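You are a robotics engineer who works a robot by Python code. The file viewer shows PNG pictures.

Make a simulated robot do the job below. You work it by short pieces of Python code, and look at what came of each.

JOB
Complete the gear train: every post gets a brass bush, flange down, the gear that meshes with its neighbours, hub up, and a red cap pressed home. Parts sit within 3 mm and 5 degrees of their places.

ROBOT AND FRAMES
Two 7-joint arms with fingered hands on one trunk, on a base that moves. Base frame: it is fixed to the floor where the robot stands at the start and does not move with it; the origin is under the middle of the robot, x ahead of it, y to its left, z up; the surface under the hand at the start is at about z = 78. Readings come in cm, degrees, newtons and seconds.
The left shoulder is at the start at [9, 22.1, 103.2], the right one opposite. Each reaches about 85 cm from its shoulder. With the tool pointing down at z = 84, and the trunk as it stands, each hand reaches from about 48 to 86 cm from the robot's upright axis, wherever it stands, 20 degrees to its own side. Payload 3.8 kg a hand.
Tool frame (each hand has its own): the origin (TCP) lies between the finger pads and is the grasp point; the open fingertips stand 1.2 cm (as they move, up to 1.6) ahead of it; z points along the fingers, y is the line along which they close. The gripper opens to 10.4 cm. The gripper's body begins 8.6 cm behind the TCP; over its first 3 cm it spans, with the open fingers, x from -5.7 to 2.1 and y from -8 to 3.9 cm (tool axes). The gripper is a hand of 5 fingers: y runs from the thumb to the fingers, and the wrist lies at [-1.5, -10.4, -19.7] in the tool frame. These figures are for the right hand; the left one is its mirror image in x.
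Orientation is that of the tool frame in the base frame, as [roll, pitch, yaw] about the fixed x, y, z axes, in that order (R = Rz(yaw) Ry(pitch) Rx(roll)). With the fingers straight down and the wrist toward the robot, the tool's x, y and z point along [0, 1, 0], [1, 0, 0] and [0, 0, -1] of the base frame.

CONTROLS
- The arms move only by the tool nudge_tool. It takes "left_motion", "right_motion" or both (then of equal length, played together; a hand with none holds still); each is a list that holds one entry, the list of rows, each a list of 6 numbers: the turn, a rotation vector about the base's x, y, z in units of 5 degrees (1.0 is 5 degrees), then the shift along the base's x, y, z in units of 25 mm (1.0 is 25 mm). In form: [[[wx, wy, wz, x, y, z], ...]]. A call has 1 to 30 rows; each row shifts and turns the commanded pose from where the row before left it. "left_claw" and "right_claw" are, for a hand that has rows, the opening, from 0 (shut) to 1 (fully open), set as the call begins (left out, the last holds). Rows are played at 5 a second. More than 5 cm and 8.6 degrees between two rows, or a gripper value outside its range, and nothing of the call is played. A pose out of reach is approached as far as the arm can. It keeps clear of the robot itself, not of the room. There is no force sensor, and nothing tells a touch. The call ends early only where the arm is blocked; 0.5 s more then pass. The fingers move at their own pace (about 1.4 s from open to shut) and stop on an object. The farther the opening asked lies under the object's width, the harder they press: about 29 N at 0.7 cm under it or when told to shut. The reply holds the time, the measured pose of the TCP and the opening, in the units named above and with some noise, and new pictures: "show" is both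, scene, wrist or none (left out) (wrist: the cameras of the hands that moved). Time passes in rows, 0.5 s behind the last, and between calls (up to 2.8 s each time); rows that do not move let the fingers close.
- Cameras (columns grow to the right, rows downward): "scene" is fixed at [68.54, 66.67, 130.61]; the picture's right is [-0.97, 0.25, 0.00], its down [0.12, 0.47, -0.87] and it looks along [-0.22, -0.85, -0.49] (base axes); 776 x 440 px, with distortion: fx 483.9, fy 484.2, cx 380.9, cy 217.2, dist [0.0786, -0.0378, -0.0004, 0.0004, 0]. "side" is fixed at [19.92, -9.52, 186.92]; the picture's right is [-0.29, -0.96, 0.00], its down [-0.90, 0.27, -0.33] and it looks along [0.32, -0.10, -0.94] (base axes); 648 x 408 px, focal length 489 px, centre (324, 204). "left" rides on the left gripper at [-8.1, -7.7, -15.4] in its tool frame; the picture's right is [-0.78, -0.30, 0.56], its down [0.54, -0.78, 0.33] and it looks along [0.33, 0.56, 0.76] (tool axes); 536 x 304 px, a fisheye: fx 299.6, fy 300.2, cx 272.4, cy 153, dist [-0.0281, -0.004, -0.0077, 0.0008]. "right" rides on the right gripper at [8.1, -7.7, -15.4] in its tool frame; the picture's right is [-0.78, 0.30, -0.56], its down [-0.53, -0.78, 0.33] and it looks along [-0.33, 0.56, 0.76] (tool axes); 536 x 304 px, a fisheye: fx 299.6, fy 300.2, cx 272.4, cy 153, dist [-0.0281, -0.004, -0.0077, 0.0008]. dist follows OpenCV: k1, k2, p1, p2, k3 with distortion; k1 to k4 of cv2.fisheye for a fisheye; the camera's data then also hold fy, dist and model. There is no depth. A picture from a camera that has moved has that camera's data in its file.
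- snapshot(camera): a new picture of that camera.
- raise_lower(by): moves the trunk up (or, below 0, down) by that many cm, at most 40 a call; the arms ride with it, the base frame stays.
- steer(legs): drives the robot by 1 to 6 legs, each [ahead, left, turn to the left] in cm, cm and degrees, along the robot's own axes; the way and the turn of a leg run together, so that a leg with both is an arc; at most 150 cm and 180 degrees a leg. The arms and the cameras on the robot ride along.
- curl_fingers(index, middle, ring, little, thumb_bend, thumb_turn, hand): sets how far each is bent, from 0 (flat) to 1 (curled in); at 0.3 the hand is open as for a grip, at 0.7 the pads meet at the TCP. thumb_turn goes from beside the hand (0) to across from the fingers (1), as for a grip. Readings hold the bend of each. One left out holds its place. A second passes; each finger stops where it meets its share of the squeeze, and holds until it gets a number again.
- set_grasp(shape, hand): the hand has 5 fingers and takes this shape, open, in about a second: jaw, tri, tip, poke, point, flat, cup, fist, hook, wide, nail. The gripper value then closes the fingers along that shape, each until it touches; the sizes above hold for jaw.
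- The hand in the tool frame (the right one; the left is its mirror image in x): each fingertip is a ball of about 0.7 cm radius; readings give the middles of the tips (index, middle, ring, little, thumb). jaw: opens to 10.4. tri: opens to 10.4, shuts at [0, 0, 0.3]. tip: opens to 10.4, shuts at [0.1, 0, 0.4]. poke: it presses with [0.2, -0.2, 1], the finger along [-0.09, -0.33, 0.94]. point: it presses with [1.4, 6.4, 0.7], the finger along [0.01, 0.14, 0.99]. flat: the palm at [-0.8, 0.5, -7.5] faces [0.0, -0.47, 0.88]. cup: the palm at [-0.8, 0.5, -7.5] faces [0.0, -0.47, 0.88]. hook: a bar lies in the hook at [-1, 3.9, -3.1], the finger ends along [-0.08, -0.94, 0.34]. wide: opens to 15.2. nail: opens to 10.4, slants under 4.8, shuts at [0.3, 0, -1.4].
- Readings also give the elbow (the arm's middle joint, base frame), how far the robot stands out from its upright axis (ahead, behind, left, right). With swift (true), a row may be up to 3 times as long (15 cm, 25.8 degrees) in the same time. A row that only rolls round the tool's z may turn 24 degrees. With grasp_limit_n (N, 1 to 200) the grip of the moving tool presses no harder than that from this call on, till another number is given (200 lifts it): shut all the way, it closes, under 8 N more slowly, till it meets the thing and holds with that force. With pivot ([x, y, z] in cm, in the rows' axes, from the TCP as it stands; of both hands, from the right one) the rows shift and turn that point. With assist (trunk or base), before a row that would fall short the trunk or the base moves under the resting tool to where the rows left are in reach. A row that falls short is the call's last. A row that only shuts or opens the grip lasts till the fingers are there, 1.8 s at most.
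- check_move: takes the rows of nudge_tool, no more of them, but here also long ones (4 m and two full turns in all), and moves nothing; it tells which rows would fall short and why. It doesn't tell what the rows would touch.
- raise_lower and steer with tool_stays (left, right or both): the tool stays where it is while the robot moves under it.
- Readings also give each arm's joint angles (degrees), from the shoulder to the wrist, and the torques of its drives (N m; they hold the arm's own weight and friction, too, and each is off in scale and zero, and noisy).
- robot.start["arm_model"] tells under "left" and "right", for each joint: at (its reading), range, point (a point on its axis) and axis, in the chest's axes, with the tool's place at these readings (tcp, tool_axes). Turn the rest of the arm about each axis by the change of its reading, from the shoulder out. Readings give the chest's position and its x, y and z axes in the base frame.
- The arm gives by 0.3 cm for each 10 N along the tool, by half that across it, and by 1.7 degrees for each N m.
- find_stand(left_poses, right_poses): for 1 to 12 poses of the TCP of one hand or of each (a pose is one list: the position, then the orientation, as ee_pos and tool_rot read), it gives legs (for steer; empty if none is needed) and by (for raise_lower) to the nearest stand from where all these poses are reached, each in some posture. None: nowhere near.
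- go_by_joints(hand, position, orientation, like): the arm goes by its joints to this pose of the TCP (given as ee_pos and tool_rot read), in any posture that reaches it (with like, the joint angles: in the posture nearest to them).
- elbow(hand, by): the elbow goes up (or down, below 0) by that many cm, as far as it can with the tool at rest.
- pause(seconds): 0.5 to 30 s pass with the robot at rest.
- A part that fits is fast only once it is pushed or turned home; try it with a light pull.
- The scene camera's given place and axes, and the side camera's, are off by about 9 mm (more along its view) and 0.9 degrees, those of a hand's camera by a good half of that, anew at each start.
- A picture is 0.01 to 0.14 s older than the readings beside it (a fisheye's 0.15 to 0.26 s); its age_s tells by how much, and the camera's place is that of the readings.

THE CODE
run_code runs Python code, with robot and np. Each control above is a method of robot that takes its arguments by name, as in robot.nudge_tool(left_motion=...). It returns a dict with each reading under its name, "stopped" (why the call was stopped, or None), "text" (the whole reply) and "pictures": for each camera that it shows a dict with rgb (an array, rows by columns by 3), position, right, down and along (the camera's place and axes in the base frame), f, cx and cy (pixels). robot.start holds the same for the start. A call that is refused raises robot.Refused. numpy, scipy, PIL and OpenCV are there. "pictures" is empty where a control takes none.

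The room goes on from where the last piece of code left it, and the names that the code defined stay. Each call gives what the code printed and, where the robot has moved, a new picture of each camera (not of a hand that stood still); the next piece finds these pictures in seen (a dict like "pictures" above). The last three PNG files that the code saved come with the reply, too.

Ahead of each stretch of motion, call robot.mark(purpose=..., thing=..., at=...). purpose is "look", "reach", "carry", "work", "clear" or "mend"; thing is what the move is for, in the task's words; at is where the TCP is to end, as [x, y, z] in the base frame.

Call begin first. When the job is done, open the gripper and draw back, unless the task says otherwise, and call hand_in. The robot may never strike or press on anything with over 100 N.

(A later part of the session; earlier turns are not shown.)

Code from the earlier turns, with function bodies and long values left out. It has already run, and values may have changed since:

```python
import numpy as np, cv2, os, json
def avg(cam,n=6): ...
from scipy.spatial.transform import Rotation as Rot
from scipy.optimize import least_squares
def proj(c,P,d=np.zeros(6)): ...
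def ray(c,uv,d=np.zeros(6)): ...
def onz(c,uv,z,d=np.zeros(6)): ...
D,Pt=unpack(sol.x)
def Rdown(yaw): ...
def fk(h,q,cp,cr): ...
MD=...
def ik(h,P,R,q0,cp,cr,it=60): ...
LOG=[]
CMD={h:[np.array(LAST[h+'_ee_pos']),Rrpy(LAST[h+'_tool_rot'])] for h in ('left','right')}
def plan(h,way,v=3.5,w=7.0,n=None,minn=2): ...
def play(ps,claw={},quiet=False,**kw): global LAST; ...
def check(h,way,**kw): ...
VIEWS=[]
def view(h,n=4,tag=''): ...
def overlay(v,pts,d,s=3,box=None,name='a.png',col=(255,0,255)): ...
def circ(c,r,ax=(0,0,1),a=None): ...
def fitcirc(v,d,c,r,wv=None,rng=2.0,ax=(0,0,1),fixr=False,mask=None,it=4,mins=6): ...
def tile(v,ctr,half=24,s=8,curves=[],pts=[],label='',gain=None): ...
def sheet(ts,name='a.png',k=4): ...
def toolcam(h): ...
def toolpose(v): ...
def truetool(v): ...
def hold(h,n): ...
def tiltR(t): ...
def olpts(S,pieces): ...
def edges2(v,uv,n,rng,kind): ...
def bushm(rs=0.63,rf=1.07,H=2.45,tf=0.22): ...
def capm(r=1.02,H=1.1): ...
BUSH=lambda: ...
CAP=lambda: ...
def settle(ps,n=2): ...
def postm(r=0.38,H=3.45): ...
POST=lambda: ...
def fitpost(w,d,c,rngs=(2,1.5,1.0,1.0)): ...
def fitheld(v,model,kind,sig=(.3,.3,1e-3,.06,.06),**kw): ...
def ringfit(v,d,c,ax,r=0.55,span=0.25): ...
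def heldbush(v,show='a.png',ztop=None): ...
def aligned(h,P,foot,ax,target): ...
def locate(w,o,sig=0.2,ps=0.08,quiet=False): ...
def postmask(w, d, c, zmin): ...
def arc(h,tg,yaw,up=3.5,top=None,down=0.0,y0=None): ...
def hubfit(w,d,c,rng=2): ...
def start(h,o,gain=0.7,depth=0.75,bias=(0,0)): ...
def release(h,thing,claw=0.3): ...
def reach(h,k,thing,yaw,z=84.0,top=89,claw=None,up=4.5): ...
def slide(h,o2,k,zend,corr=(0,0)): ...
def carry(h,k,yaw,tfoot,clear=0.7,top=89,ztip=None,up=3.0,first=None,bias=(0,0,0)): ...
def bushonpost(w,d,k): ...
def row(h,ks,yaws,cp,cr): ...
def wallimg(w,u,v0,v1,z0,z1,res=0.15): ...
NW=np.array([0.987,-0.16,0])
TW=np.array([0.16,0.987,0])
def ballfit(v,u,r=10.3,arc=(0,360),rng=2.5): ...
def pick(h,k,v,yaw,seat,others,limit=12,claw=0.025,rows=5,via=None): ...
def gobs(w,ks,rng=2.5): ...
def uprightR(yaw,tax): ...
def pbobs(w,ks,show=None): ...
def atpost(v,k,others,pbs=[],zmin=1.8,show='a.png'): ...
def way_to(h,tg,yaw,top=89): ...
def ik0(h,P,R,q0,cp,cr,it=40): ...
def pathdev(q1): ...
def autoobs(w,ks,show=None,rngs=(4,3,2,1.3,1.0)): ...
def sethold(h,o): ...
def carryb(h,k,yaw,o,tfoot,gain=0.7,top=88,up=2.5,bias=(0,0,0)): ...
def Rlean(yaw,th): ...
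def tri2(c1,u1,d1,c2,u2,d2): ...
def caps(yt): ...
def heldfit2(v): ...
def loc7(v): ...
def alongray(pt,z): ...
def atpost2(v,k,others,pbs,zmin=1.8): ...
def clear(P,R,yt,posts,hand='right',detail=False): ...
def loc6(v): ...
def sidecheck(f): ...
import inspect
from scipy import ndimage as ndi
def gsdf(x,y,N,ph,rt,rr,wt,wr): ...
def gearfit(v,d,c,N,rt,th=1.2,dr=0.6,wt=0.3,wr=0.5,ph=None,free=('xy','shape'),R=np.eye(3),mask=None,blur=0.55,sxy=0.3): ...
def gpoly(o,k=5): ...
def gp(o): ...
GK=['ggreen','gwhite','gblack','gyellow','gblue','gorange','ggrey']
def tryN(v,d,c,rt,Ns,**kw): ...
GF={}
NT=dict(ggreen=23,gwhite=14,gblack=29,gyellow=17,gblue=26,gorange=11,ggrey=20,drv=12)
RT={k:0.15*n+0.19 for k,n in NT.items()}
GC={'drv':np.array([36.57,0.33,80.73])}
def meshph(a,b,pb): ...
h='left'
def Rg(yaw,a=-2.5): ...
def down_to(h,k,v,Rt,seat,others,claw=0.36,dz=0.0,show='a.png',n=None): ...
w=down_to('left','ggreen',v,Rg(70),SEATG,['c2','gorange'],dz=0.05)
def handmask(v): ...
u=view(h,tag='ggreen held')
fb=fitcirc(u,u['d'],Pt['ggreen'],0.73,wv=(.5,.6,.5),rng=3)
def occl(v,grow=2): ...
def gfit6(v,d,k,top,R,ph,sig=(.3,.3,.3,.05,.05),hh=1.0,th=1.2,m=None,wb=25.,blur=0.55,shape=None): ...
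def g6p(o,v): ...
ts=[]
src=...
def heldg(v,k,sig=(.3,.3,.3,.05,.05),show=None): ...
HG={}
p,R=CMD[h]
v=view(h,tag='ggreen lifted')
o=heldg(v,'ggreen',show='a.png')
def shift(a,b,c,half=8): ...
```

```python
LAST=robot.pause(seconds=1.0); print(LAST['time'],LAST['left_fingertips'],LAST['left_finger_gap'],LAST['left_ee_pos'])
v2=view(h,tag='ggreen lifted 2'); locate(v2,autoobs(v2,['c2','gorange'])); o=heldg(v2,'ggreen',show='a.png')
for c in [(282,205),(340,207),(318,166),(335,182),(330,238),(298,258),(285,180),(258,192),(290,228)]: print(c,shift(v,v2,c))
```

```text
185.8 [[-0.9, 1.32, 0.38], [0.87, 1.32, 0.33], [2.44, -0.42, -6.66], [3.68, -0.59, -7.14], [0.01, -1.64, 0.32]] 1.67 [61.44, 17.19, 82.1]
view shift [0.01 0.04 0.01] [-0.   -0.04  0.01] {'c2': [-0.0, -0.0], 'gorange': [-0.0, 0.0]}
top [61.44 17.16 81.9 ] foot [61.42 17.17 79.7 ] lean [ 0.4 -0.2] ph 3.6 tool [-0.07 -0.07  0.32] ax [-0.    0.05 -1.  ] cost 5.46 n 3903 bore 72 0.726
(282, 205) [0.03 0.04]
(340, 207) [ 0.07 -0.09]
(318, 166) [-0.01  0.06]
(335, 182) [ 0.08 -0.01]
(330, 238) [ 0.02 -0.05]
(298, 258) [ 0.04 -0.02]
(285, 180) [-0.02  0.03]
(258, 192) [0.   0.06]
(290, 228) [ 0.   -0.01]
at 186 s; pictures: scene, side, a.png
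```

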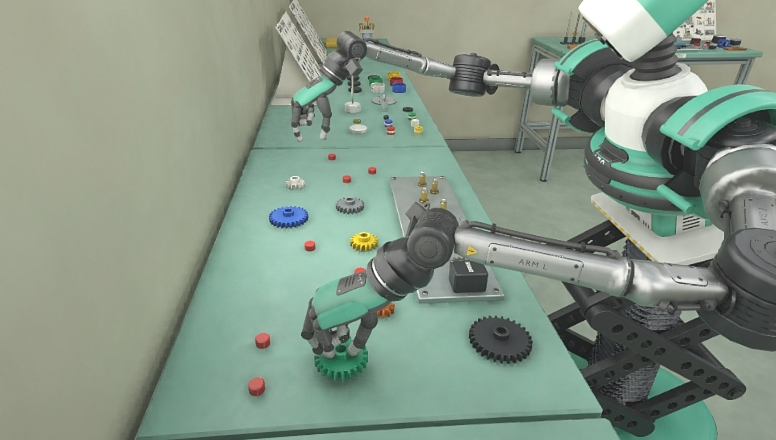

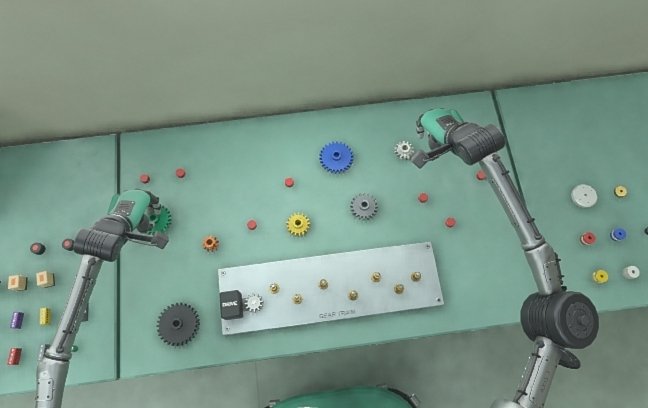

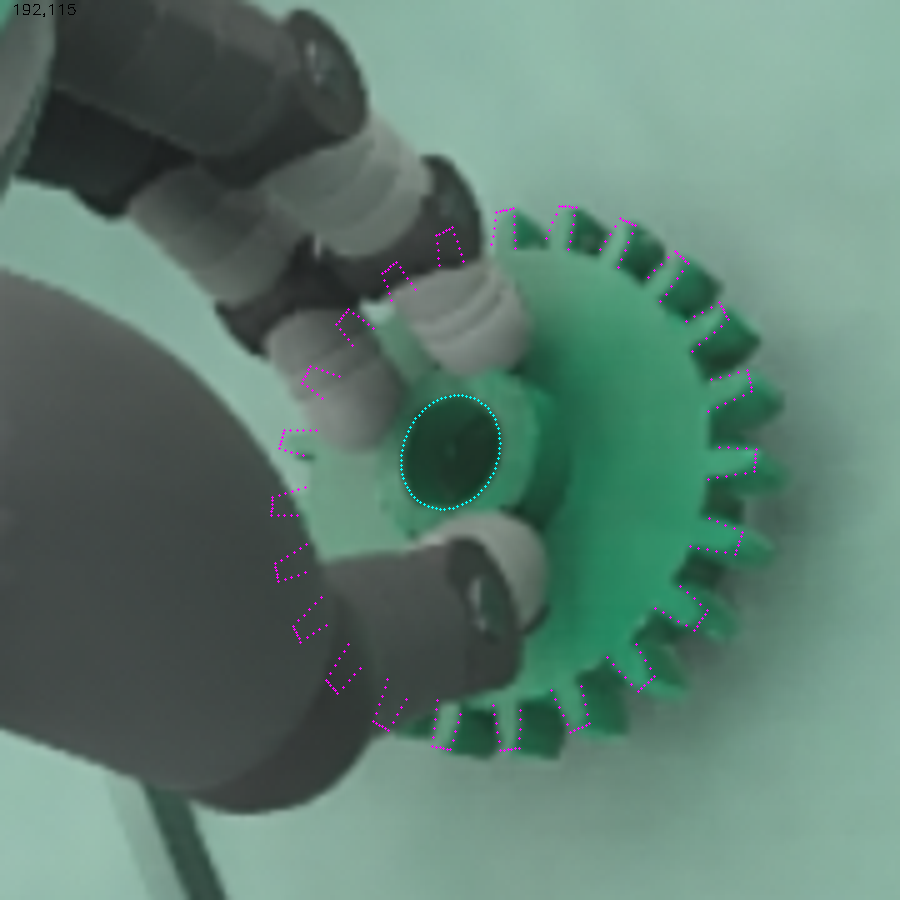

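```python
def gtarget(h,k,o,v,xy,zfoot,phase,dyaw=0.0,gain=1.0):
    P,R=truetool(v); ax=o['R'][:,2]*[gain,gain,1]; Ra=Rot.align_vectors([[0,0,1]],[ax/np.linalg.norm(ax)])[0].as_matrix()
    s=2*np.pi/NT[k]; dl=phase-o['phw']; dl+=s*np.round((np.radians(dyaw)-dl)/s); Q=Rot.from_rotvec([0,0,dl]).as_matrix()@Ra
    Pn=np.array([xy[0],xy[1],zfoot])+Q@(P-o['foot'])
    return CMD[h][0]+(Pn-P),Q@CMD[h][1],np.degrees(dl)
def slerpR(R0,R1,a): return Rot.from_rotvec(a*Rot.from_matrix(R1@R0.T).as_rotvec()).as_matrix()@R0
def arcR(h,tg,Rt,up=2.0,top=88,down=1.0):
    p0,R0=CMD[h]; mix=lambda a,z:(np.r_[p0[:2]*(1-a)+tg[:2]*a,z],slerpR(R0,Rt,a))
    return [(p0+[0,0,up],None),mix(0.3,top),mix(0.8,max(top-0.3,tg[2]+down+0.6)),(tg+[0,0,down],Rt),(tg,Rt)]
ph1=meshph('drv','ggreen',Pt['p1'])
tg,Rt,dl=gtarget(h,'ggreen',o,v2,Pt['p1'],83.4,ph1,dyaw=-57); print(tg,dl)
way=arcR(h,tg,Rt,up=1.5,top=87.8)
r=play({h:settle(plan(h,way,v=3.0,w=6))})
v=view(h,tag='ggreen over p1')
overlay(v,{k:Pt[k] for k in Pt if k[0] in 'pcs' or k in GK},D[h],s=3,name='b.png')
```

```text
[38.65 -4.62 85.87] -56.401056033026336
t=189.1 left pos [38.51, -4.41, 85.89] rot [177.2, -0.1, 13.8] err [-0.14  0.21  0.02] gap 1.01 q [91.4, 61.1, -69.7, 121.5, 93.4, -60.3, -9.5]
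   tips [-0.76, 1.17, 0.43] [0.85, 1.24, 0.41] [0.05, -1.42, 0.23] tq [10.94, -0.21, 8.54, 1.18, 0.26, 0.74, -0.04] chest [-4.7, -6.78, 104.14]
at 189 s; pictures: scene, left, side, b.png
```

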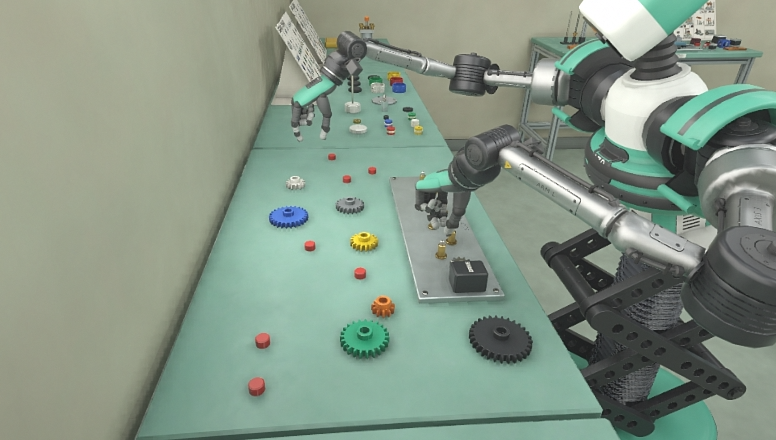

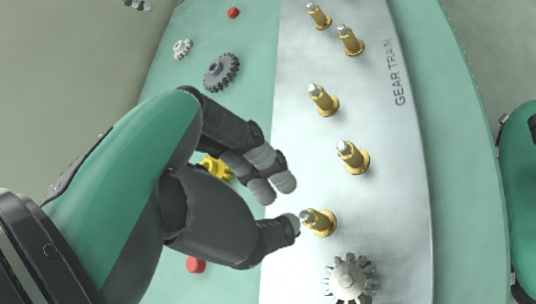

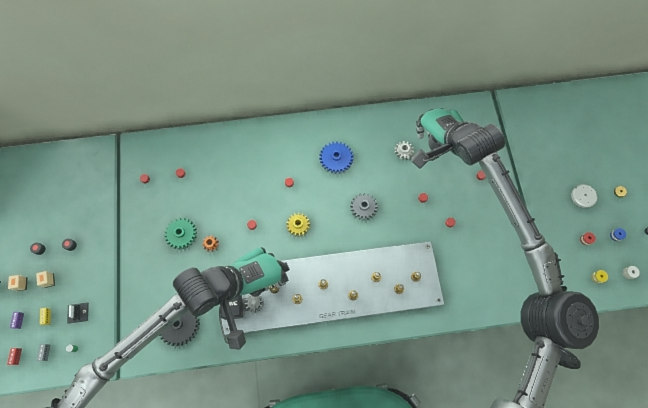

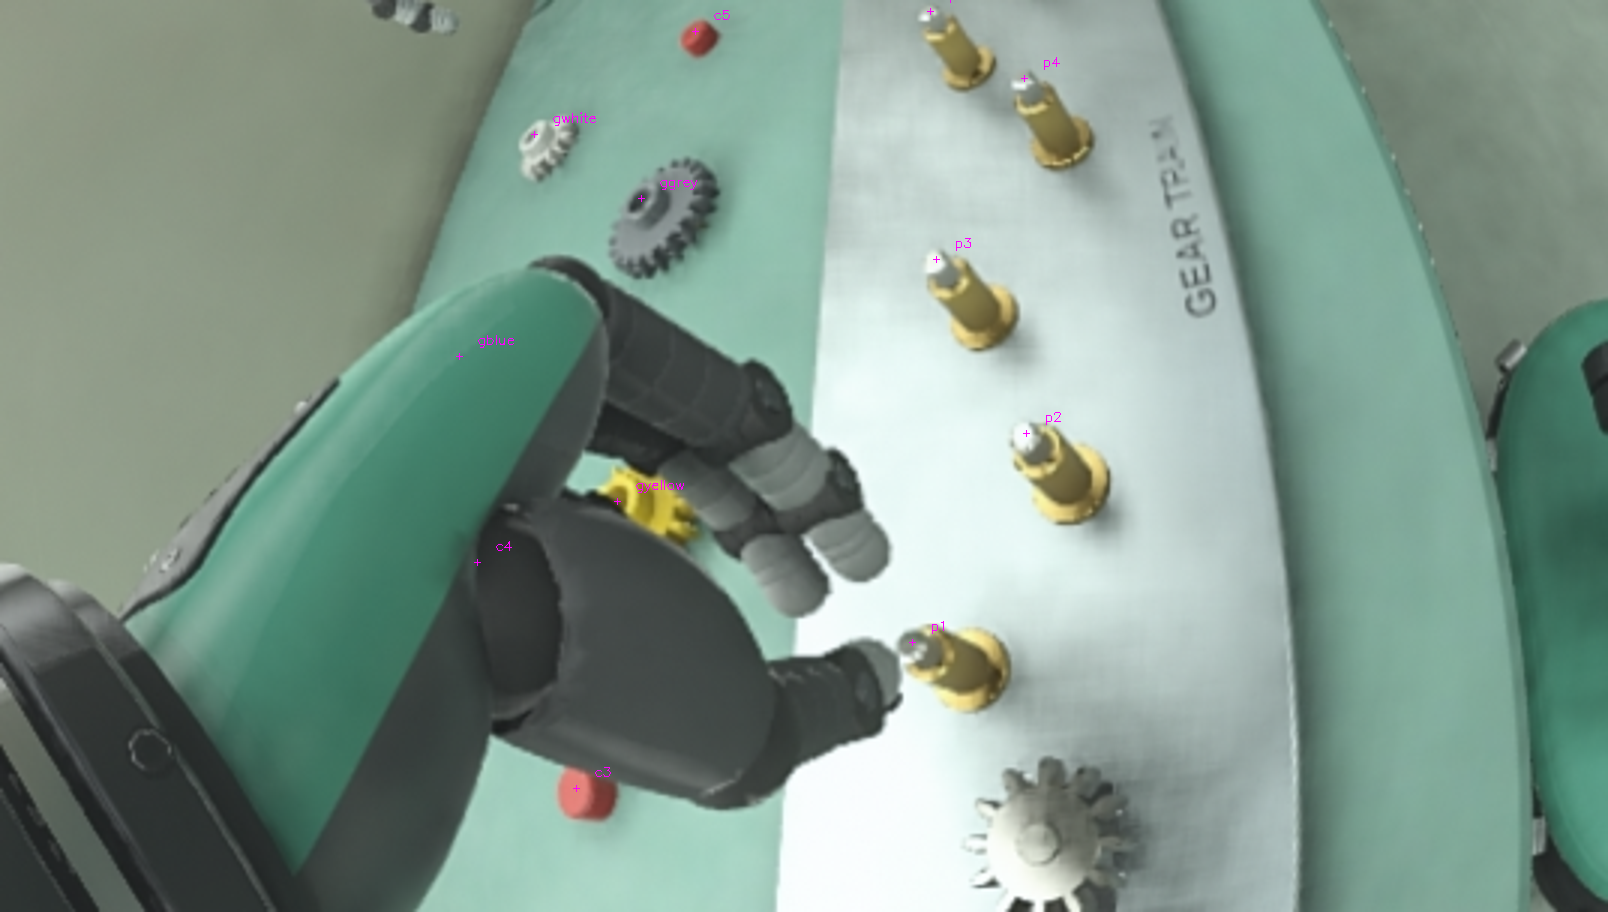

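```python
for i,x_ in enumerate(VIEWS): print(i,x_['hand'],x_['tag'],x_['time'],x_['tips'][[0,1,4]].round(2).tolist())
print(NW,TW)
```

```text
0 left over b3 4.2 [[-0.78, 2.2, 0.41], [0.87, 2.22, 0.4], [-0.05, -2.36, 0.21]]
1 left at b3 5.6 [[-0.78, 2.2, 0.41], [0.87, 2.22, 0.4], [-0.05, -2.36, 0.21]]
2 left at b3 later 5.6 [[-0.78, 2.2, 0.41], [0.87, 2.22, 0.4], [-0.05, -2.36, 0.21]]
3 left b3 held 7.5 [[-0.87, 0.9, 0.29], [0.79, 1.04, 0.3], [-0.02, -1.07, 0.2]]
4 left b3 over p4 11.0 [[-0.88, 0.92, 0.35], [0.93, 0.95, 0.38], [-0.04, -1.05, 0.29]]
5 left b3 at p4 12.7 [[-0.88, 0.89, 0.45], [0.93, 0.95, 0.38], [-0.04, -1.05, 0.29]]
6 left b3 entering 14.2 [[-0.88, 0.89, 0.45], [0.88, 1.08, 0.29], [-0.01, -1.08, 0.29]]
7 left b3 seated 15.9 [[-0.88, 0.89, 0.45], [0.88, 1.08, 0.29], [-0.01, -1.08, 0.29]]
8 left over b4 20.9 [[-0.9, 2.19, 0.42], [0.92, 2.36, 0.28], [0.1, -2.49, 0.31]]
9 left at b4 22.3 [[-0.9, 2.19, 0.42], [0.92, 2.36, 0.28], [0.1, -2.49, 0.31]]
10 left b4 held 23.8 [[-0.9, 0.9, 0.44], [0.94, 1.0, 0.4], [0.07, -1.12, 0.33]]
11 left b4 over p3 27.0 [[-0.85, 0.8, 0.42], [1.0, 1.0, 0.44], [0.07, -1.12, 0.33]]
12 left b4 entering 28.8 [[-0.85, 0.8, 0.42], [1.0, 1.0, 0.44], [0.07, -1.12, 0.33]]
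13 left b4 seated 30.9 [[-0.87, 0.7, 0.33], [1.0, 1.0, 0.44], [0.07, -1.12, 0.33]]
14 left over b2 36.4 [[-0.89, 2.18, 0.36], [0.92, 2.3, 0.43], [-0.07, -2.26, 0.26]]
15 left at b2 37.8 [[-0.89, 2.18, 0.36], [0.92, 2.3, 0.43], [-0.07, -2.26, 0.26]]
16 left b2 held 39.9 [[-0.85, 0.95, 0.39], [0.89, 1.05, 0.47], [-0.11, -1.05, 0.38]]
17 left b2 over p2 43.6 [[-0.76, 1.01, 0.35], [0.87, 0.99, 0.39], [-0.11, -1.05, 0.38]]
18 left b2 entering 45.3 [[-0.76, 1.01, 0.35], [0.87, 0.99, 0.39], [-0.11, -1.05, 0.38]]
19 left over b1 53.0 [[-0.88, 2.16, 0.35], [0.82, 2.15, 0.42], [0.09, -2.17, 0.34]]
20 left at b1 54.4 [[-0.88, 2.16, 0.35], [0.82, 2.15, 0.42], [0.09, -2.17, 0.34]]
21 left b1 held 55.9 [[-0.98, 1.09, 0.39], [0.9, 0.94, 0.46], [-0.08, -1.12, 0.34]]
22 left b1 over p1 60.3 [[-0.91, 0.35, 0.38], [0.89, 0.36, 0.37], [-0.06, -0.34, 0.19]]
23 left over b8 63.2 [[-0.92, 2.29, 0.42], [0.88, 2.27, 0.4], [-0.01, -2.32, 0.31]]
24 left at b8 64.6 [[-0.92, 2.29, 0.42], [0.88, 2.27, 0.4], [-0.01, -2.32, 0.31]]
25 left b8 held 66.0 [[-0.89, 1.17, 0.46], [0.94, 1.05, 0.37], [-0.15, -0.84, 0.13]]
26 left b8 lifted 67.3 [[-0.89, 1.17, 0.46], [0.94, 1.05, 0.37], [-0.06, -0.96, 0.31]]
27 left b8 over p1 70.4 [[-0.84, 1.31, 0.41], [1.0, 0.72, 0.34], [-0.06, -0.96, 0.31]]
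28 left b8 entering 72.1 [[-0.86, 1.23, 0.52], [1.0, 0.72, 0.34], [-0.03, -0.88, 0.3]]
29 right over b5 80.7 [[0.77, 1.98, 0.38], [-0.89, 2.03, 0.42], [-0.05, -2.08, 0.35]]
30 left left waits 80.7 [[-0.89, 2.77, 0.44], [0.94, 2.71, 0.43], [-0.01, -2.85, 0.3]]
31 right at b5 82.5 [[0.77, 1.98, 0.38], [-0.89, 2.03, 0.42], [-0.05, -2.08, 0.35]]
32 right b5 held 83.9 [[0.93, 0.89, 0.43], [-0.87, 0.78, 0.32], [0.03, -1.25, 0.24]]
33 right b5 lifted 86.5 [[0.78, 0.93, 0.41], [-0.98, 0.72, 0.27], [0.03, -1.25, 0.24]]
34 left after drive 88.4 [[-0.89, 2.77, 0.44], [0.94, 2.71, 0.43], [-0.01, -2.85, 0.3]]
35 right after drive 88.4 [[0.94, 0.91, 0.39], [-0.88, 0.81, 0.44], [0.03, -1.25, 0.24]]
36 right b5 over p5 91.9 [[0.94, 0.91, 0.39], [-0.87, 0.74, 0.38], [0.09, -1.22, 0.28]]
37 right b5 at p5 92.9 [[0.94, 0.91, 0.39], [-0.87, 0.74, 0.38], [0.0, -1.19, 0.16]]
38 right b5 entering 94.7 [[0.76, 0.99, 0.46], [-0.89, 0.79, 0.37], [0.0, -1.19, 0.16]]
39 right b5 seated 96.3 [[0.76, 0.99, 0.46], [-0.89, 0.79, 0.37], [0.0, -1.19, 0.16]]
40 right over b7 110.4 [[0.89, 2.23, 0.41], [-0.93, 2.24, 0.44], [-0.02, -2.28, 0.22]]
41 right at b7 111.9 [[0.89, 2.23, 0.41], [-0.93, 2.24, 0.44], [-0.02, -2.28, 0.22]]
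42 right b7 held 113.4 [[0.9, 1.16, 0.35], [-0.95, 1.15, 0.3], [-0.01, -0.89, 0.13]]
43 right b7 over p6 116.3 [[0.8, 0.84, 0.43], [-0.92, 0.91, 0.4], [0.04, -0.9, 0.33]]
44 right b7 lying 116.3 [[0.8, 0.84, 0.43], [-0.92, 0.91, 0.4], [0.04, -0.9, 0.33]]
45 right tip shape 117.2 [[0.24, 5.77, 0.4], [-0.9, -0.43, -4.63], [-0.07, -5.94, 0.18]]
46 right over lying 120.3 [[0.15, 1.72, 0.44], [-0.76, -0.39, -4.68], [0.03, -1.89, 0.27]]
47 right at lying 122.2 [[0.15, 1.72, 0.44], [-0.76, -0.39, -4.68], [0.03, -1.89, 0.27]]
48 right lying held 123.9 [[0.16, 1.19, 0.39], [-0.84, -0.34, -5.47], [0.02, -1.25, 0.31]]
49 right lying lifted 125.4 [[0.16, 1.19, 0.39], [-0.86, -0.13, -5.81], [0.02, -1.25, 0.31]]
50 right b7 over p7 131.1 [[0.16, 1.19, 0.39], [-0.86, -0.13, -5.81], [0.02, -1.25, 0.31]]
51 right b7 at p7 132.6 [[0.16, 1.19, 0.39], [-0.86, -0.13, -5.81], [0.02, -1.25, 0.31]]
52 right b7 entering p7 134.3 [[0.16, 1.19, 0.39], [-0.86, -0.13, -5.81], [0.02, -1.25, 0.31]]
53 right b7 let go 137.1 [[0.04, 2.22, 0.38], [-0.91, -0.4, -4.76], [0.0, -2.24, 0.22]]
54 right over b6 141.0 [[0.04, 2.22, 0.38], [-0.92, -0.39, -4.62], [0.0, -2.24, 0.22]]
55 right at b6 142.3 [[0.04, 2.22, 0.38], [-0.92, -0.39, -4.62], [0.0, -2.24, 0.22]]
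56 right b6 held 143.9 [[0.11, 0.93, 0.44], [-0.86, -0.34, -5.29], [0.05, -1.4, 0.27]]
57 right b6 lifted 145.0 [[0.11, 0.93, 0.44], [-0.81, -0.18, -5.75], [0.05, -1.4, 0.27]]
58 right b6 over p6 149.1 [[0.25, 0.19, 0.33], [-0.8, -0.31, -5.38], [-0.45, -0.68, 0.33]]
59 right b6 lying 149.1 [[0.25, 0.19, 0.33], [-0.8, -0.31, -5.38], [-0.45, -0.68, 0.33]]
60 left over lying 2 154.6 [[0.04, 1.73, 0.39], [0.88, -0.39, -4.7], [0.03, -1.89, 0.34]]
61 left at lying 2 156.4 [[0.04, 1.73, 0.39], [0.88, -0.39, -4.7], [0.03, -1.89, 0.34]]
62 left lying held 2 158.5 [[-0.1, 1.2, 0.39], [0.89, -0.28, -5.64], [0.08, -1.2, 0.33]]
63 left lying lifted 2 160.2 [[-0.06, 1.27, 0.39], [0.87, -0.42, -5.39], [0.03, -1.32, 0.31]]
64 left b6 over p6 L 164.8 [[-0.06, 1.27, 0.39], [0.87, -0.42, -5.39], [0.03, -1.32, 0.31]]
65 left b6 at p6 L 165.8 [[-0.06, 1.27, 0.39], [0.87, -0.42, -5.39], [0.03, -1.32, 0.31]]
66 left b on p6 start 167.3 [[-0.06, 1.27, 0.39], [0.87, -0.42, -5.39], [0.03, -1.32, 0.31]]
67 left b on p6 deeper 168.6 [[-0.05, 1.35, 0.49], [0.87, -0.42, -5.39], [0.1, -1.33, 0.28]]
68 left p6 released 170.9 [[0.0, 2.01, 0.37], [0.76, -0.46, -4.82], [-0.03, -2.08, 0.36]]
69 left over ggreen 176.6 [[-0.87, 5.39, 0.42], [0.98, 5.32, 0.4], [0.1, -5.81, 0.11]]
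70 left at ggreen 180.8 [[-0.87, 2.37, 0.38], [0.83, 2.38, 0.4], [-0.09, -2.21, 0.23]]
71 left ggreen held 183.5 [[-0.94, 1.43, 0.36], [0.91, 1.43, 0.35], [0.02, -1.7, 0.2]]
72 left ggreen lifted 184.8 [[-0.94, 1.43, 0.36], [0.87, 1.32, 0.33], [0.02, -1.7, 0.2]]
73 left ggreen lifted 2 185.8 [[-0.9, 1.32, 0.38], [0.87, 1.32, 0.33], [0.01, -1.64, 0.32]]
74 left ggreen over p1 189.1 [[-0.76, 1.17, 0.43], [0.85, 1.24, 0.41], [0.05, -1.42, 0.23]]
[ 0.99 -0.16  0.  ] [0.16 0.99 0.  ]
at 189 s; pictures: none, as the robot has not moved
```

```python
pairs=[(3,4),(10,11),(16,17),(25,27),(32,36),(56,57)]
ts=[]
for a,b in pairs:
    c=[282,205] if VIEWS[a]['hand']=='left' else [262,205]
    ts+= [tile(VIEWS[a],c,half=42,s=5,label=VIEWS[a]['tag']),tile(VIEWS[b],c,half=42,s=5,label=VIEWS[b]['tag'])]
sheet(ts,'a.png',4)
```

```text
at 189 s; pictures: a.png
```

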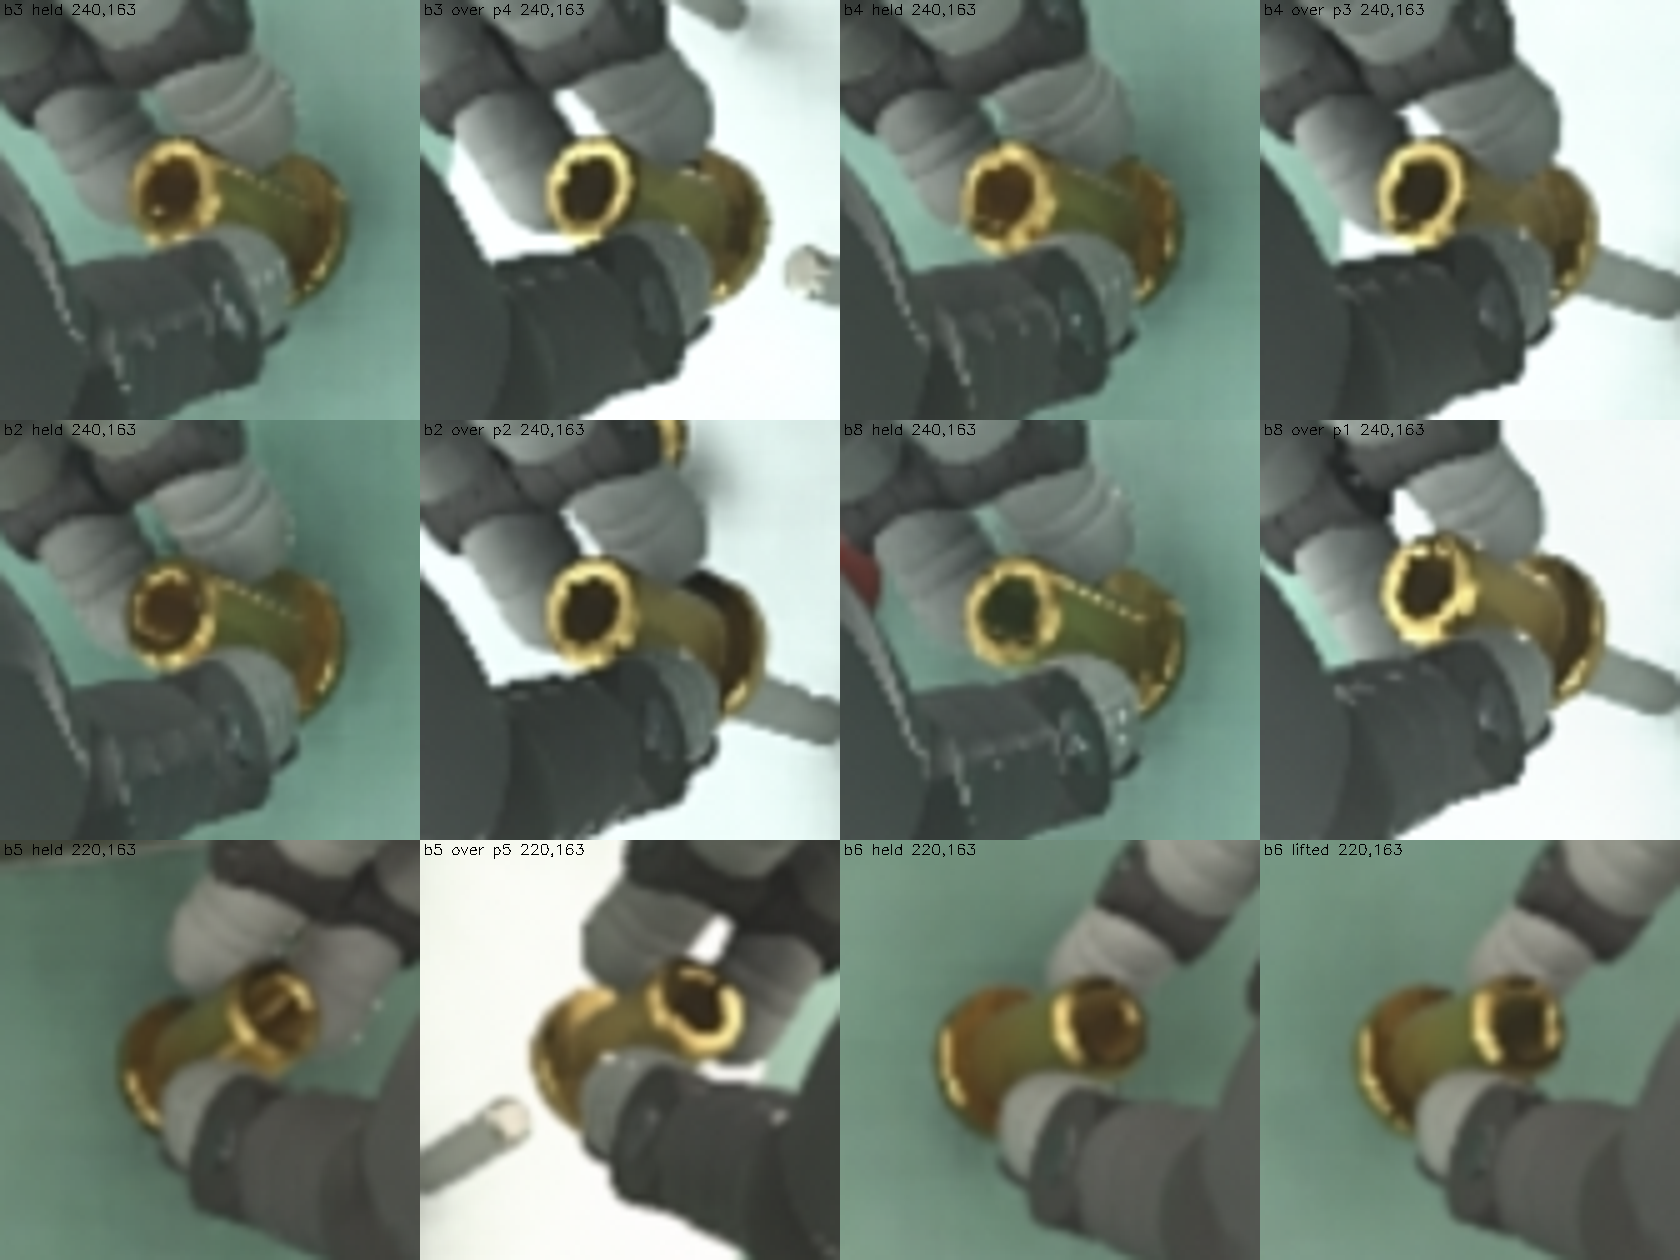

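```python
sc=avg('scene',6); sd=avg('side',6)
c1_=onz(sc,np.array([364.5,329.5]),80.31,D['scene']); c2_=onz(sd,np.array([180.,233.]),80.31,D['side']); print(c1_,c2_)
ts=[]
for c_,nm,cc in ((sc,'scene',c1_),(sd,'side',c2_)):
    o=gearfit(c_,D[nm],cc-[0,0,1],23,3.64,free=('xy',),wt=.27,wr=.4); print(nm,gp(o))
    o2=gearfit(c_,D[nm],Pt['gorange']-[0,0,1],11,1.85,free=('xy',),wt=.27,wr=.4); print(nm,gp(o2))
    ts.append(tile(c_,o['curve'].mean(0),half=50,s=7,curves=[o['curve'],o2['curve']]))
    if nm=='scene': og=o
sheet(ts,'a.png'); print(Pt['gorange'])
for r,c in LOG[:14]: print(r['time'],r['left_ee_pos'],(np.array(r['left_ee_pos'])-c['left'][0]).round(2),r['left_joint torques'])
```

```text
[57.07 12.7  80.31] [56.57 12.44 80.31]
scene N 23 c [57.1  12.71 79.31] ph 4.7 rt 3.64 rr 3.04 wt 0.27 wr 0.40 cost 5.48 n 1297
scene N 11 c [52.68  6.64 79.31] ph 12.3 rt 1.85 rr 1.25 wt 0.27 wr 0.40 cost 5.86 n 360
side N 23 c [56.81 12.49 79.31] ph 2.1 rt 3.64 rr 3.04 wt 0.27 wr 0.40 cost 5.76 n 618
side N 11 c [52.68  6.7  79.31] ph 14.4 rt 1.85 rr 1.25 wt 0.27 wr 0.40 cost 5.94 n 207
[52.69  6.63 80.31]
4.2 [65.18, -2.22, 86.11] [ 0.11 -0.2   0.11] [16.95, -0.83, 9.11, 2.81, -0.36, 0.47, 0.02]
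5.6 [64.71, -1.71, 80.31] [-0.08 -0.05 -0.03] [16.09, -2.04, 8.8, 2.36, -0.28, 0.56, -0.07]
7.5 [64.96, -1.83, 80.37] [-0.04 -0.02  0.03] [16.44, -1.31, 8.85, 2.82, -0.27, 0.54, -0.01]
11.0 [32.26, -20.72, 87.68] [ 0.08 -0.08  0.08] [11.0, -2.25, 8.95, 1.56, -0.4, 0.62, 0.02]
12.7 [31.88, -20.36, 85.24] [0.02 0.12 0.05] [11.7, -1.73, 9.04, 1.93, -0.38, 0.51, -0.07]
14.2 [31.95, -20.66, 84.0] [-0.   -0.13 -0.09] [11.25, -2.2, 8.97, 1.78, -0.53, 0.74, -0.01]
15.9 [32.09, -20.46, 81.38] [ 0.14 -0.    0.14] [10.34, -2.13, 7.16, 1.95, -0.27, 0.21, -0.03]
17.6 [31.94, -20.66, 81.38] [-0.01 -0.2   0.14] [11.32, -2.78, 8.93, 2.74, -0.36, 0.5, -0.04]
20.9 [63.3, -8.47, 83.98] [-0.02 -0.24 -0.02] [16.47, -2.11, 8.46, 2.93, -0.29, 0.63, -0.01]
22.3 [63.3, -8.02, 80.22] [-0.04 -0.11  0.  ] [16.35, -1.52, 8.69, 3.31, -0.22, 0.64, -0.02]
23.8 [63.36, -8.18, 80.25] [ 0.03 -0.15  0.05] [16.69, -1.51, 8.66, 2.97, -0.18, 0.59, -0.06]
27.0 [36.14, -15.34, 85.84] [-0.07 -0.2   0.16] [11.86, -1.65, 9.1, 1.66, -0.2, 0.63, -0.05]
28.8 [36.14, -14.98, 84.03] [ 0.02 -0.08 -0.06] [12.11, -1.5, 8.7, 2.46, -0.23, 0.43, -0.04]
30.9 [36.2, -15.02, 81.39] [ 0.08 -0.12  0.04] [11.24, -2.59, 7.6, 1.94, -0.31, 0.41, -0.09]
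at 189 s; pictures: a.png
```

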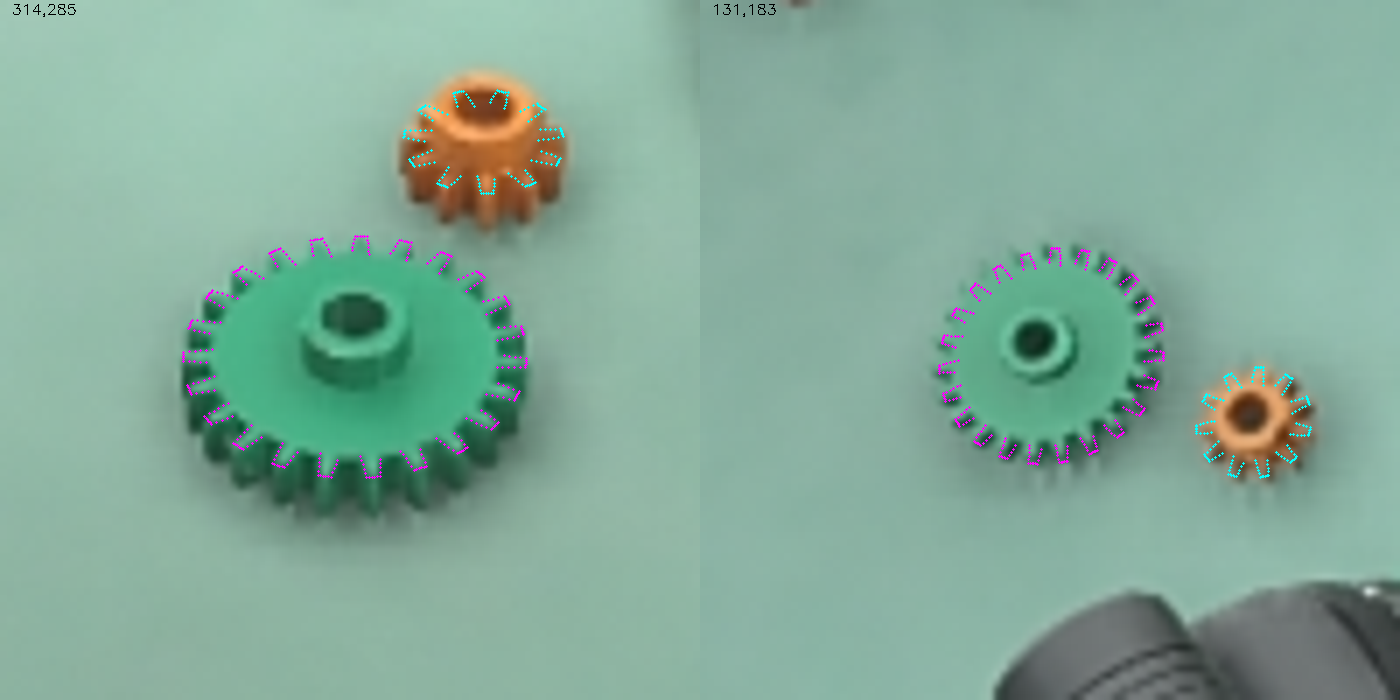

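```python
Pt['ggreen']=np.array([57.0,12.63,80.31]); GF['ggreen']['ph']=np.radians(4.5)
print({hh:MD[hh]['rg'].tolist() for hh in MD})
cp=np.array(LAST['chest position']); cr=np.array(LAST['chest axes']).T
print(fk('left',LAST['left_joint angles'],cp,cr)[0],LAST['left_ee_pos'])
for hh,yaws in (('left',range(-30,100,10)),('right',range(190,60,-10))):
    print(hh,list(yaws))
    for k in ['p1','p2','p3','p4','p5','p6','p7']:
        q0=LAST[hh+'_joint angles'] if hh=='left' else [77,70,-58,110,100,-67,-20]; out=[]
        for y in yaws:
            q,e,mg,pts=ik(hh,np.r_[Pt[k][:2],83],Rdown(y),q0,cp,cr); out.append(f'{mg:3.0f}' if e<0.1 else '  x')
        print(k,' '.join(out))
```

```text
{'left': [[-66.0, 170.0], [-23.0, 147.0], [-147.0, 147.0], [2.0, 144.0], [-164.0, 164.0], [-115.0, 115.0], [-172.0, 172.0]], 'right': [[-66.0, 170.0], [-23.0, 147.0], [-147.0, 147.0], [2.0, 144.0], [-164.0, 164.0], [-115.0, 115.0], [-172.0, 172.0]]}
[38.56 -4.48 85.89] [38.51, -4.41, 85.89]
left [-30, -20, -10, 0, 10, 20, 30, 40, 50, 60, 70, 80, 90]
p1  38  38  34  29  25  21  18  15  13  11  11  11  12
p2  37  32  28  24  20  16  13  11   9   9   9  10  12
p3  42  42  37  33  29  26  23  21  20  20  20  22  25
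p4  45  40  36  32  28  25  23  22  22  22  24  26  29
p5  35  37  40  41  42  40  38  37  36  33  30  25  21
p6  29  31  33  34  34  33  32  30  27  24  20  16  12
p7  19  22  24  25  26  25  24  22  19  16  13   9   5
right [190, 180, 170, 160, 150, 140, 130, 120, 110, 100, 90, 80, 70]
p1  42  45  45  41  37  34  32  31  30  31  32  31  29
p2  42  38  33  29  25  22  20  19  18  19  20  22  25
p3  39  39  34  30  26  22  19  17  16  16  16  18  20
p4  32  28  24  20  16  12   9   7   5   4   4   5   7
p5  34  35  31  27  23  19  15  12   9   8   7   7   8
p6  32  29  25  21  17  13   9   6   3   0   x   x   x
p7  30  35  32  28  24  19  15  12   9   6   4   3   3
at 189 s; pictures: none, as the robot has not moved
```

```python
ASG=dict(p1='ggreen',p2='gwhite',p3='gblack',p4='gyellow',p5='gblue',p6='gorange',p7='ggrey')
def capstri(yt):
    C=caps(yt); C.pop('m1'); C.pop('m2'); sl=np.interp(yt,[2,6],[1.0,0.2])
    for nm,x0,x1 in (('i',0.88,1.0),('m',-0.88,-1.0)):
        k1=yt+1.15*sl; k2=yt+np.interp(yt,[2,6],[1.7,-0.4])
        C[nm+'1']=((x0,yt,0.4),(x0,k1,-1.2),0.75); C[nm+'2']=((x0,k1,-1.2),(x0,k2,-3.4),0.88); C[nm+'3']=((x0,k2,-3.4),(x1,2.9,-8.3),1.0)
    C['t1']=((0,-yt,0.25),(0,-yt-0.7*sl,-1.2),0.85); C['t2']=((0,-yt-0.7*sl,-1.2),(0,-3.6-0.45*(yt-2.2),-4.6),1.05)
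    C['cam']=((8.1,-7.7,-15.4),(8.1,-7.7,-15.4),2.4); C['rt']=((-2.6,0.6,-3.7),(-2.5,-0.7,-5.5),0.8); C['lt']=((-3.9,0.4,-4.6),(-3.6,-0.8,-6.3),0.8)
    return C
def obstacles(placed,capped=()):
    O=[('drv',GC['drv'][:2],2.0,80.75),('shaft',GC['drv'][:2],0.5,81.3)]
    for a in np.linspace(-1.2,1.2,4):
        for b in (-0.8,0.8): O.append(('motor',np.array([36.0,4.7])+a*NW[:2]*1.3+b*TW[:2],1.7,83.2))
    for k in ASG:
        O+=[(k,Pt[k][:2],0.38,82.76),(k,Pt[k][:2],0.7,81.9),(k,Pt[k][:2],1.1,79.55)]
        if k in placed: O+=[(ASG[k],Pt[k][:2],RT[ASG[k]],80.75),(ASG[k],Pt[k][:2],1.18,81.75)]
        if k in capped: O+=[('cap'+k,Pt[k][:2],1.02,83.2)]
    return O
def clr(hand,P,R,yt,O,skip=()):
    mx=np.array([-1 if hand=='left' else 1,1,1]); best=(9,'','')
    for n,(a_,b_,r_) in capstri(yt).items():
        X=P+((np.linspace(0,1,8)[:,None]*(np.array(b_)-a_)+a_)*mx)@R.T
        for k,c,r0,z0 in O:
            if k in skip: continue
            d=(np.hypot(np.maximum(np.linalg.norm(X[:,:2]-c,axis=1)-r0,0),np.maximum(X[:,2]-z0,0))-r_).min()
            if d<best[0]: best=(round(float(d),2),n,k)
    return best
ks=list(ASG)
for hh,yaws in (('left',range(-30,120,10)),('right',range(190,40,-10))):
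    print(hh,' '.join(f'{y:5d}' for y in yaws))
    for i,k in enumerate(ks):
        O=obstacles(ks[:i]); yt=RT[ASG[k]]+0.55+0.45
        print(k,'  ',' '.join(f"{clr(hh,np.r_[Pt[k][:2],80.6],Rdown(y),yt,O)[0]:5.1f}" for y in yaws))
for y in (50,70,85):
    print(y,check('left',[(np.array([57,12.6,84]),70),(np.array([57,12.6,79.3]),70),(np.array([57,12.6,84]),70),(Pt['p1']+[0,0,2.5],y),(np.r_[Pt['p1'][:2],80.6],y)],v=5,w=10)[:300])
```

```text
left   -30   -20   -10     0    10    20    30    40    50    60    70    80    90   100   110
p1     -0.9  -0.4  -0.1  -0.8  -0.8  -0.8  -0.8  -0.8  -0.3   0.5   1.3   1.9   1.9   1.7   0.9
p2     -0.8  -0.8  -0.8  -0.7  -0.1   0.5   0.7   1.1   1.3   0.7   0.1  -0.5  -0.8  -0.8  -0.8
p3     -0.6  -0.2  -0.6  -0.8  -1.0  -1.0  -0.8  -0.2   0.8   1.8   1.9   1.9   1.9   1.9   1.9
p4     -0.8  -0.8  -0.8  -0.8  -0.2   0.5   0.4   0.5   1.0   1.4   0.7   0.0  -0.7  -0.8  -0.8
p5     -0.9  -0.1  -0.2  -0.8  -0.8  -1.0  -0.8  -0.8  -0.3   0.6   1.4   1.9   1.9   1.5   0.7
p6     -0.8  -0.8  -0.8  -0.8  -0.7  -0.4  -0.8  -0.6   0.0  -0.1  -0.6  -0.8  -0.8  -0.8  -0.8
p7     -0.2  -0.4  -0.5  -0.8  -1.1  -1.1  -1.0  -0.8  -0.2   0.5   1.2   1.9   1.9   1.7   1.4
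right   190   180   170   160   150   140   130   120   110   100    90    80    70    60    50
p1     -0.8  -0.8  -0.8  -0.0  -0.5  -1.1  -0.8   0.1   0.9   1.7   1.9   1.9   1.3   0.5  -0.3
p2     -0.8  -0.8  -0.8  -0.8  -0.8  -0.8  -0.8  -0.8  -0.8  -0.8  -0.8  -0.5   0.1   0.7   1.3
p3     -0.8  -0.9  -0.8  -0.4  -0.3  -0.5   0.1   1.0   1.9   1.9   1.9   1.9   1.9   1.8   0.8
p4     -0.8  -0.8  -0.8  -0.8  -0.8  -0.8  -0.8  -0.8  -0.8  -0.8  -0.7   0.0   0.7   1.4   1.0
p5     -0.8  -0.8  -0.8  -0.1  -0.3  -1.1  -1.1  -0.2   0.7   1.5   1.9   1.9   1.4   0.6  -0.3
p6     -0.8  -0.8  -0.8  -0.8  -0.8  -0.8  -0.8  -0.8  -0.8  -0.8  -0.8  -0.8  -0.6  -0.1   0.0
p7     -0.9  -0.9  -0.8  -0.5  -0.5  -0.3   0.1   0.7   1.4   1.9   1.9   1.9   1.2   0.5  -0.2
50 every row is in reach
left fingertips at the last pose, as now bent (base frame): [[38.9, -6.0, 80.2], [40.0, -4.8, 80.2], [39.5, -2.2, 86.1], [40.1, -1.2, 86.8], [37.4, -3.7, 80.3]]
70 every row is in reach
left fingertips at the last pose, as now bent (base frame): [[39.3, -5.7, 80.2], [40.0, -4.3, 80.2], [38.7, -2.0, 86.1], [38.9, -0.9, 86.8], [37.2, -4.1, 80.3]]
85 every row is in reach
left fingertips at the last pose, as now bent (base frame): [[39.6, -5.5, 80.2], [39.8, -3.9, 80.2], [38.0, -2.0, 86.1], [37.9, -0.9, 86.8], [37.1, -4.5, 80.3]]
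at 189 s; pictures: scene, side
```

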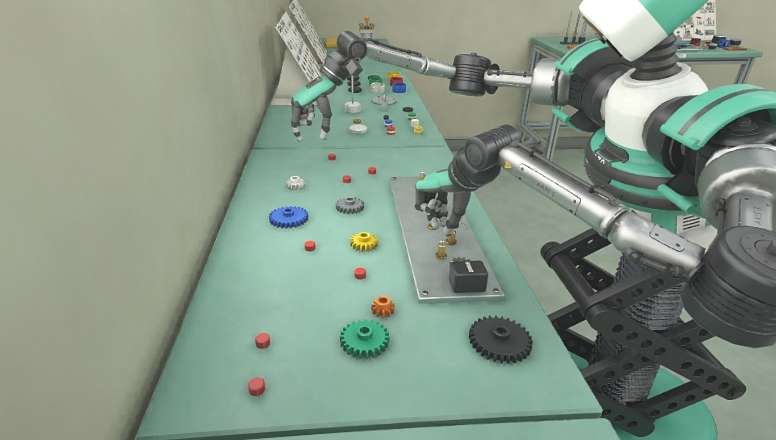

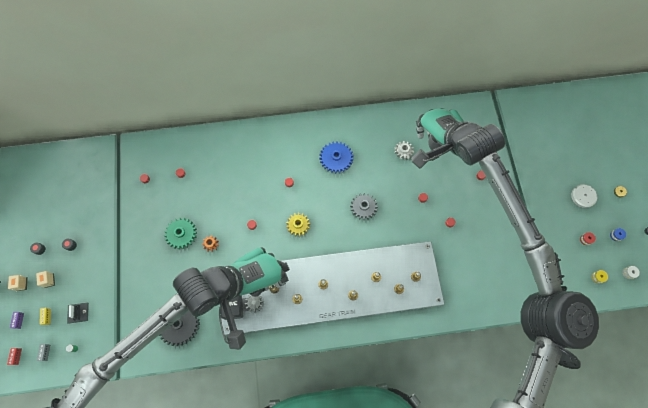

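```python
h='left'; g=Pt['ggreen']
robot.mark(purpose='mend',thing='green gear',at=[57.0,12.6,79.2])
p0,R0=CMD[h]; tg=np.r_[g[:2],82.5]
way=[(np.r_[p0[:2]*0.55+tg[:2]*0.45,87.0],40),(np.r_[p0[:2]*0.1+tg[:2]*0.9,85],66),(tg,70)]
r=play({h:settle(plan(h,way))},{h:0.81},grasp_limit_n=12)
v=view(h,tag='over ggreen 2'); locate(v,autoobs(v,['c2','gorange'],show='b.png'))
o=gfit6(v,v['d'],'ggreen',g,np.eye(3),GF['ggreen']['ph'],sig=(.3,.3,1e-3,1e-4,1e-4),m=occl(v)); g6p(o,v)
sheet([tile(v,o['bore'].mean(0),half=90,s=5,curves=[o['curve'],o['bore']])],'a.png')
```

```text
t=192.0 left pos [56.87, 12.71, 82.37] rot [179.9, 0.2, 69.9] err [-0.13  0.08 -0.13] gap 8.68 q [92.9, 65.1, -74.4, 98.3, 70.2, -59.4, 24.7]
   tips [-0.84, 4.93, 0.36] [0.84, 4.87, 0.33] [-0.01, -5.02, 0.22] tq [12.66, 1.6, 9.54, 2.25, -0.29, 0.61, 0.0] chest [-4.67, -6.84, 104.1]
c2 [231.61  89.81] 52 0.1
gorange [402.32 179.34] 72 0.18
view shift [ 0.1   0.09 -0.09] [-0.1  -0.02 -0.02] {'c2': [0.0, 0.1], 'gorange': [-0.0, -0.0]}
top [57.11 12.66 80.31] foot [57.11 12.66 78.11] lean [-0.  0.] ph 4.8 tool [0.09 0.14 2.17] ax [-0.  0. -1.] cost 5.88 n 5131 bore 72 0.733
at 192 s; pictures: scene, left, side, b.png, a.png
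```

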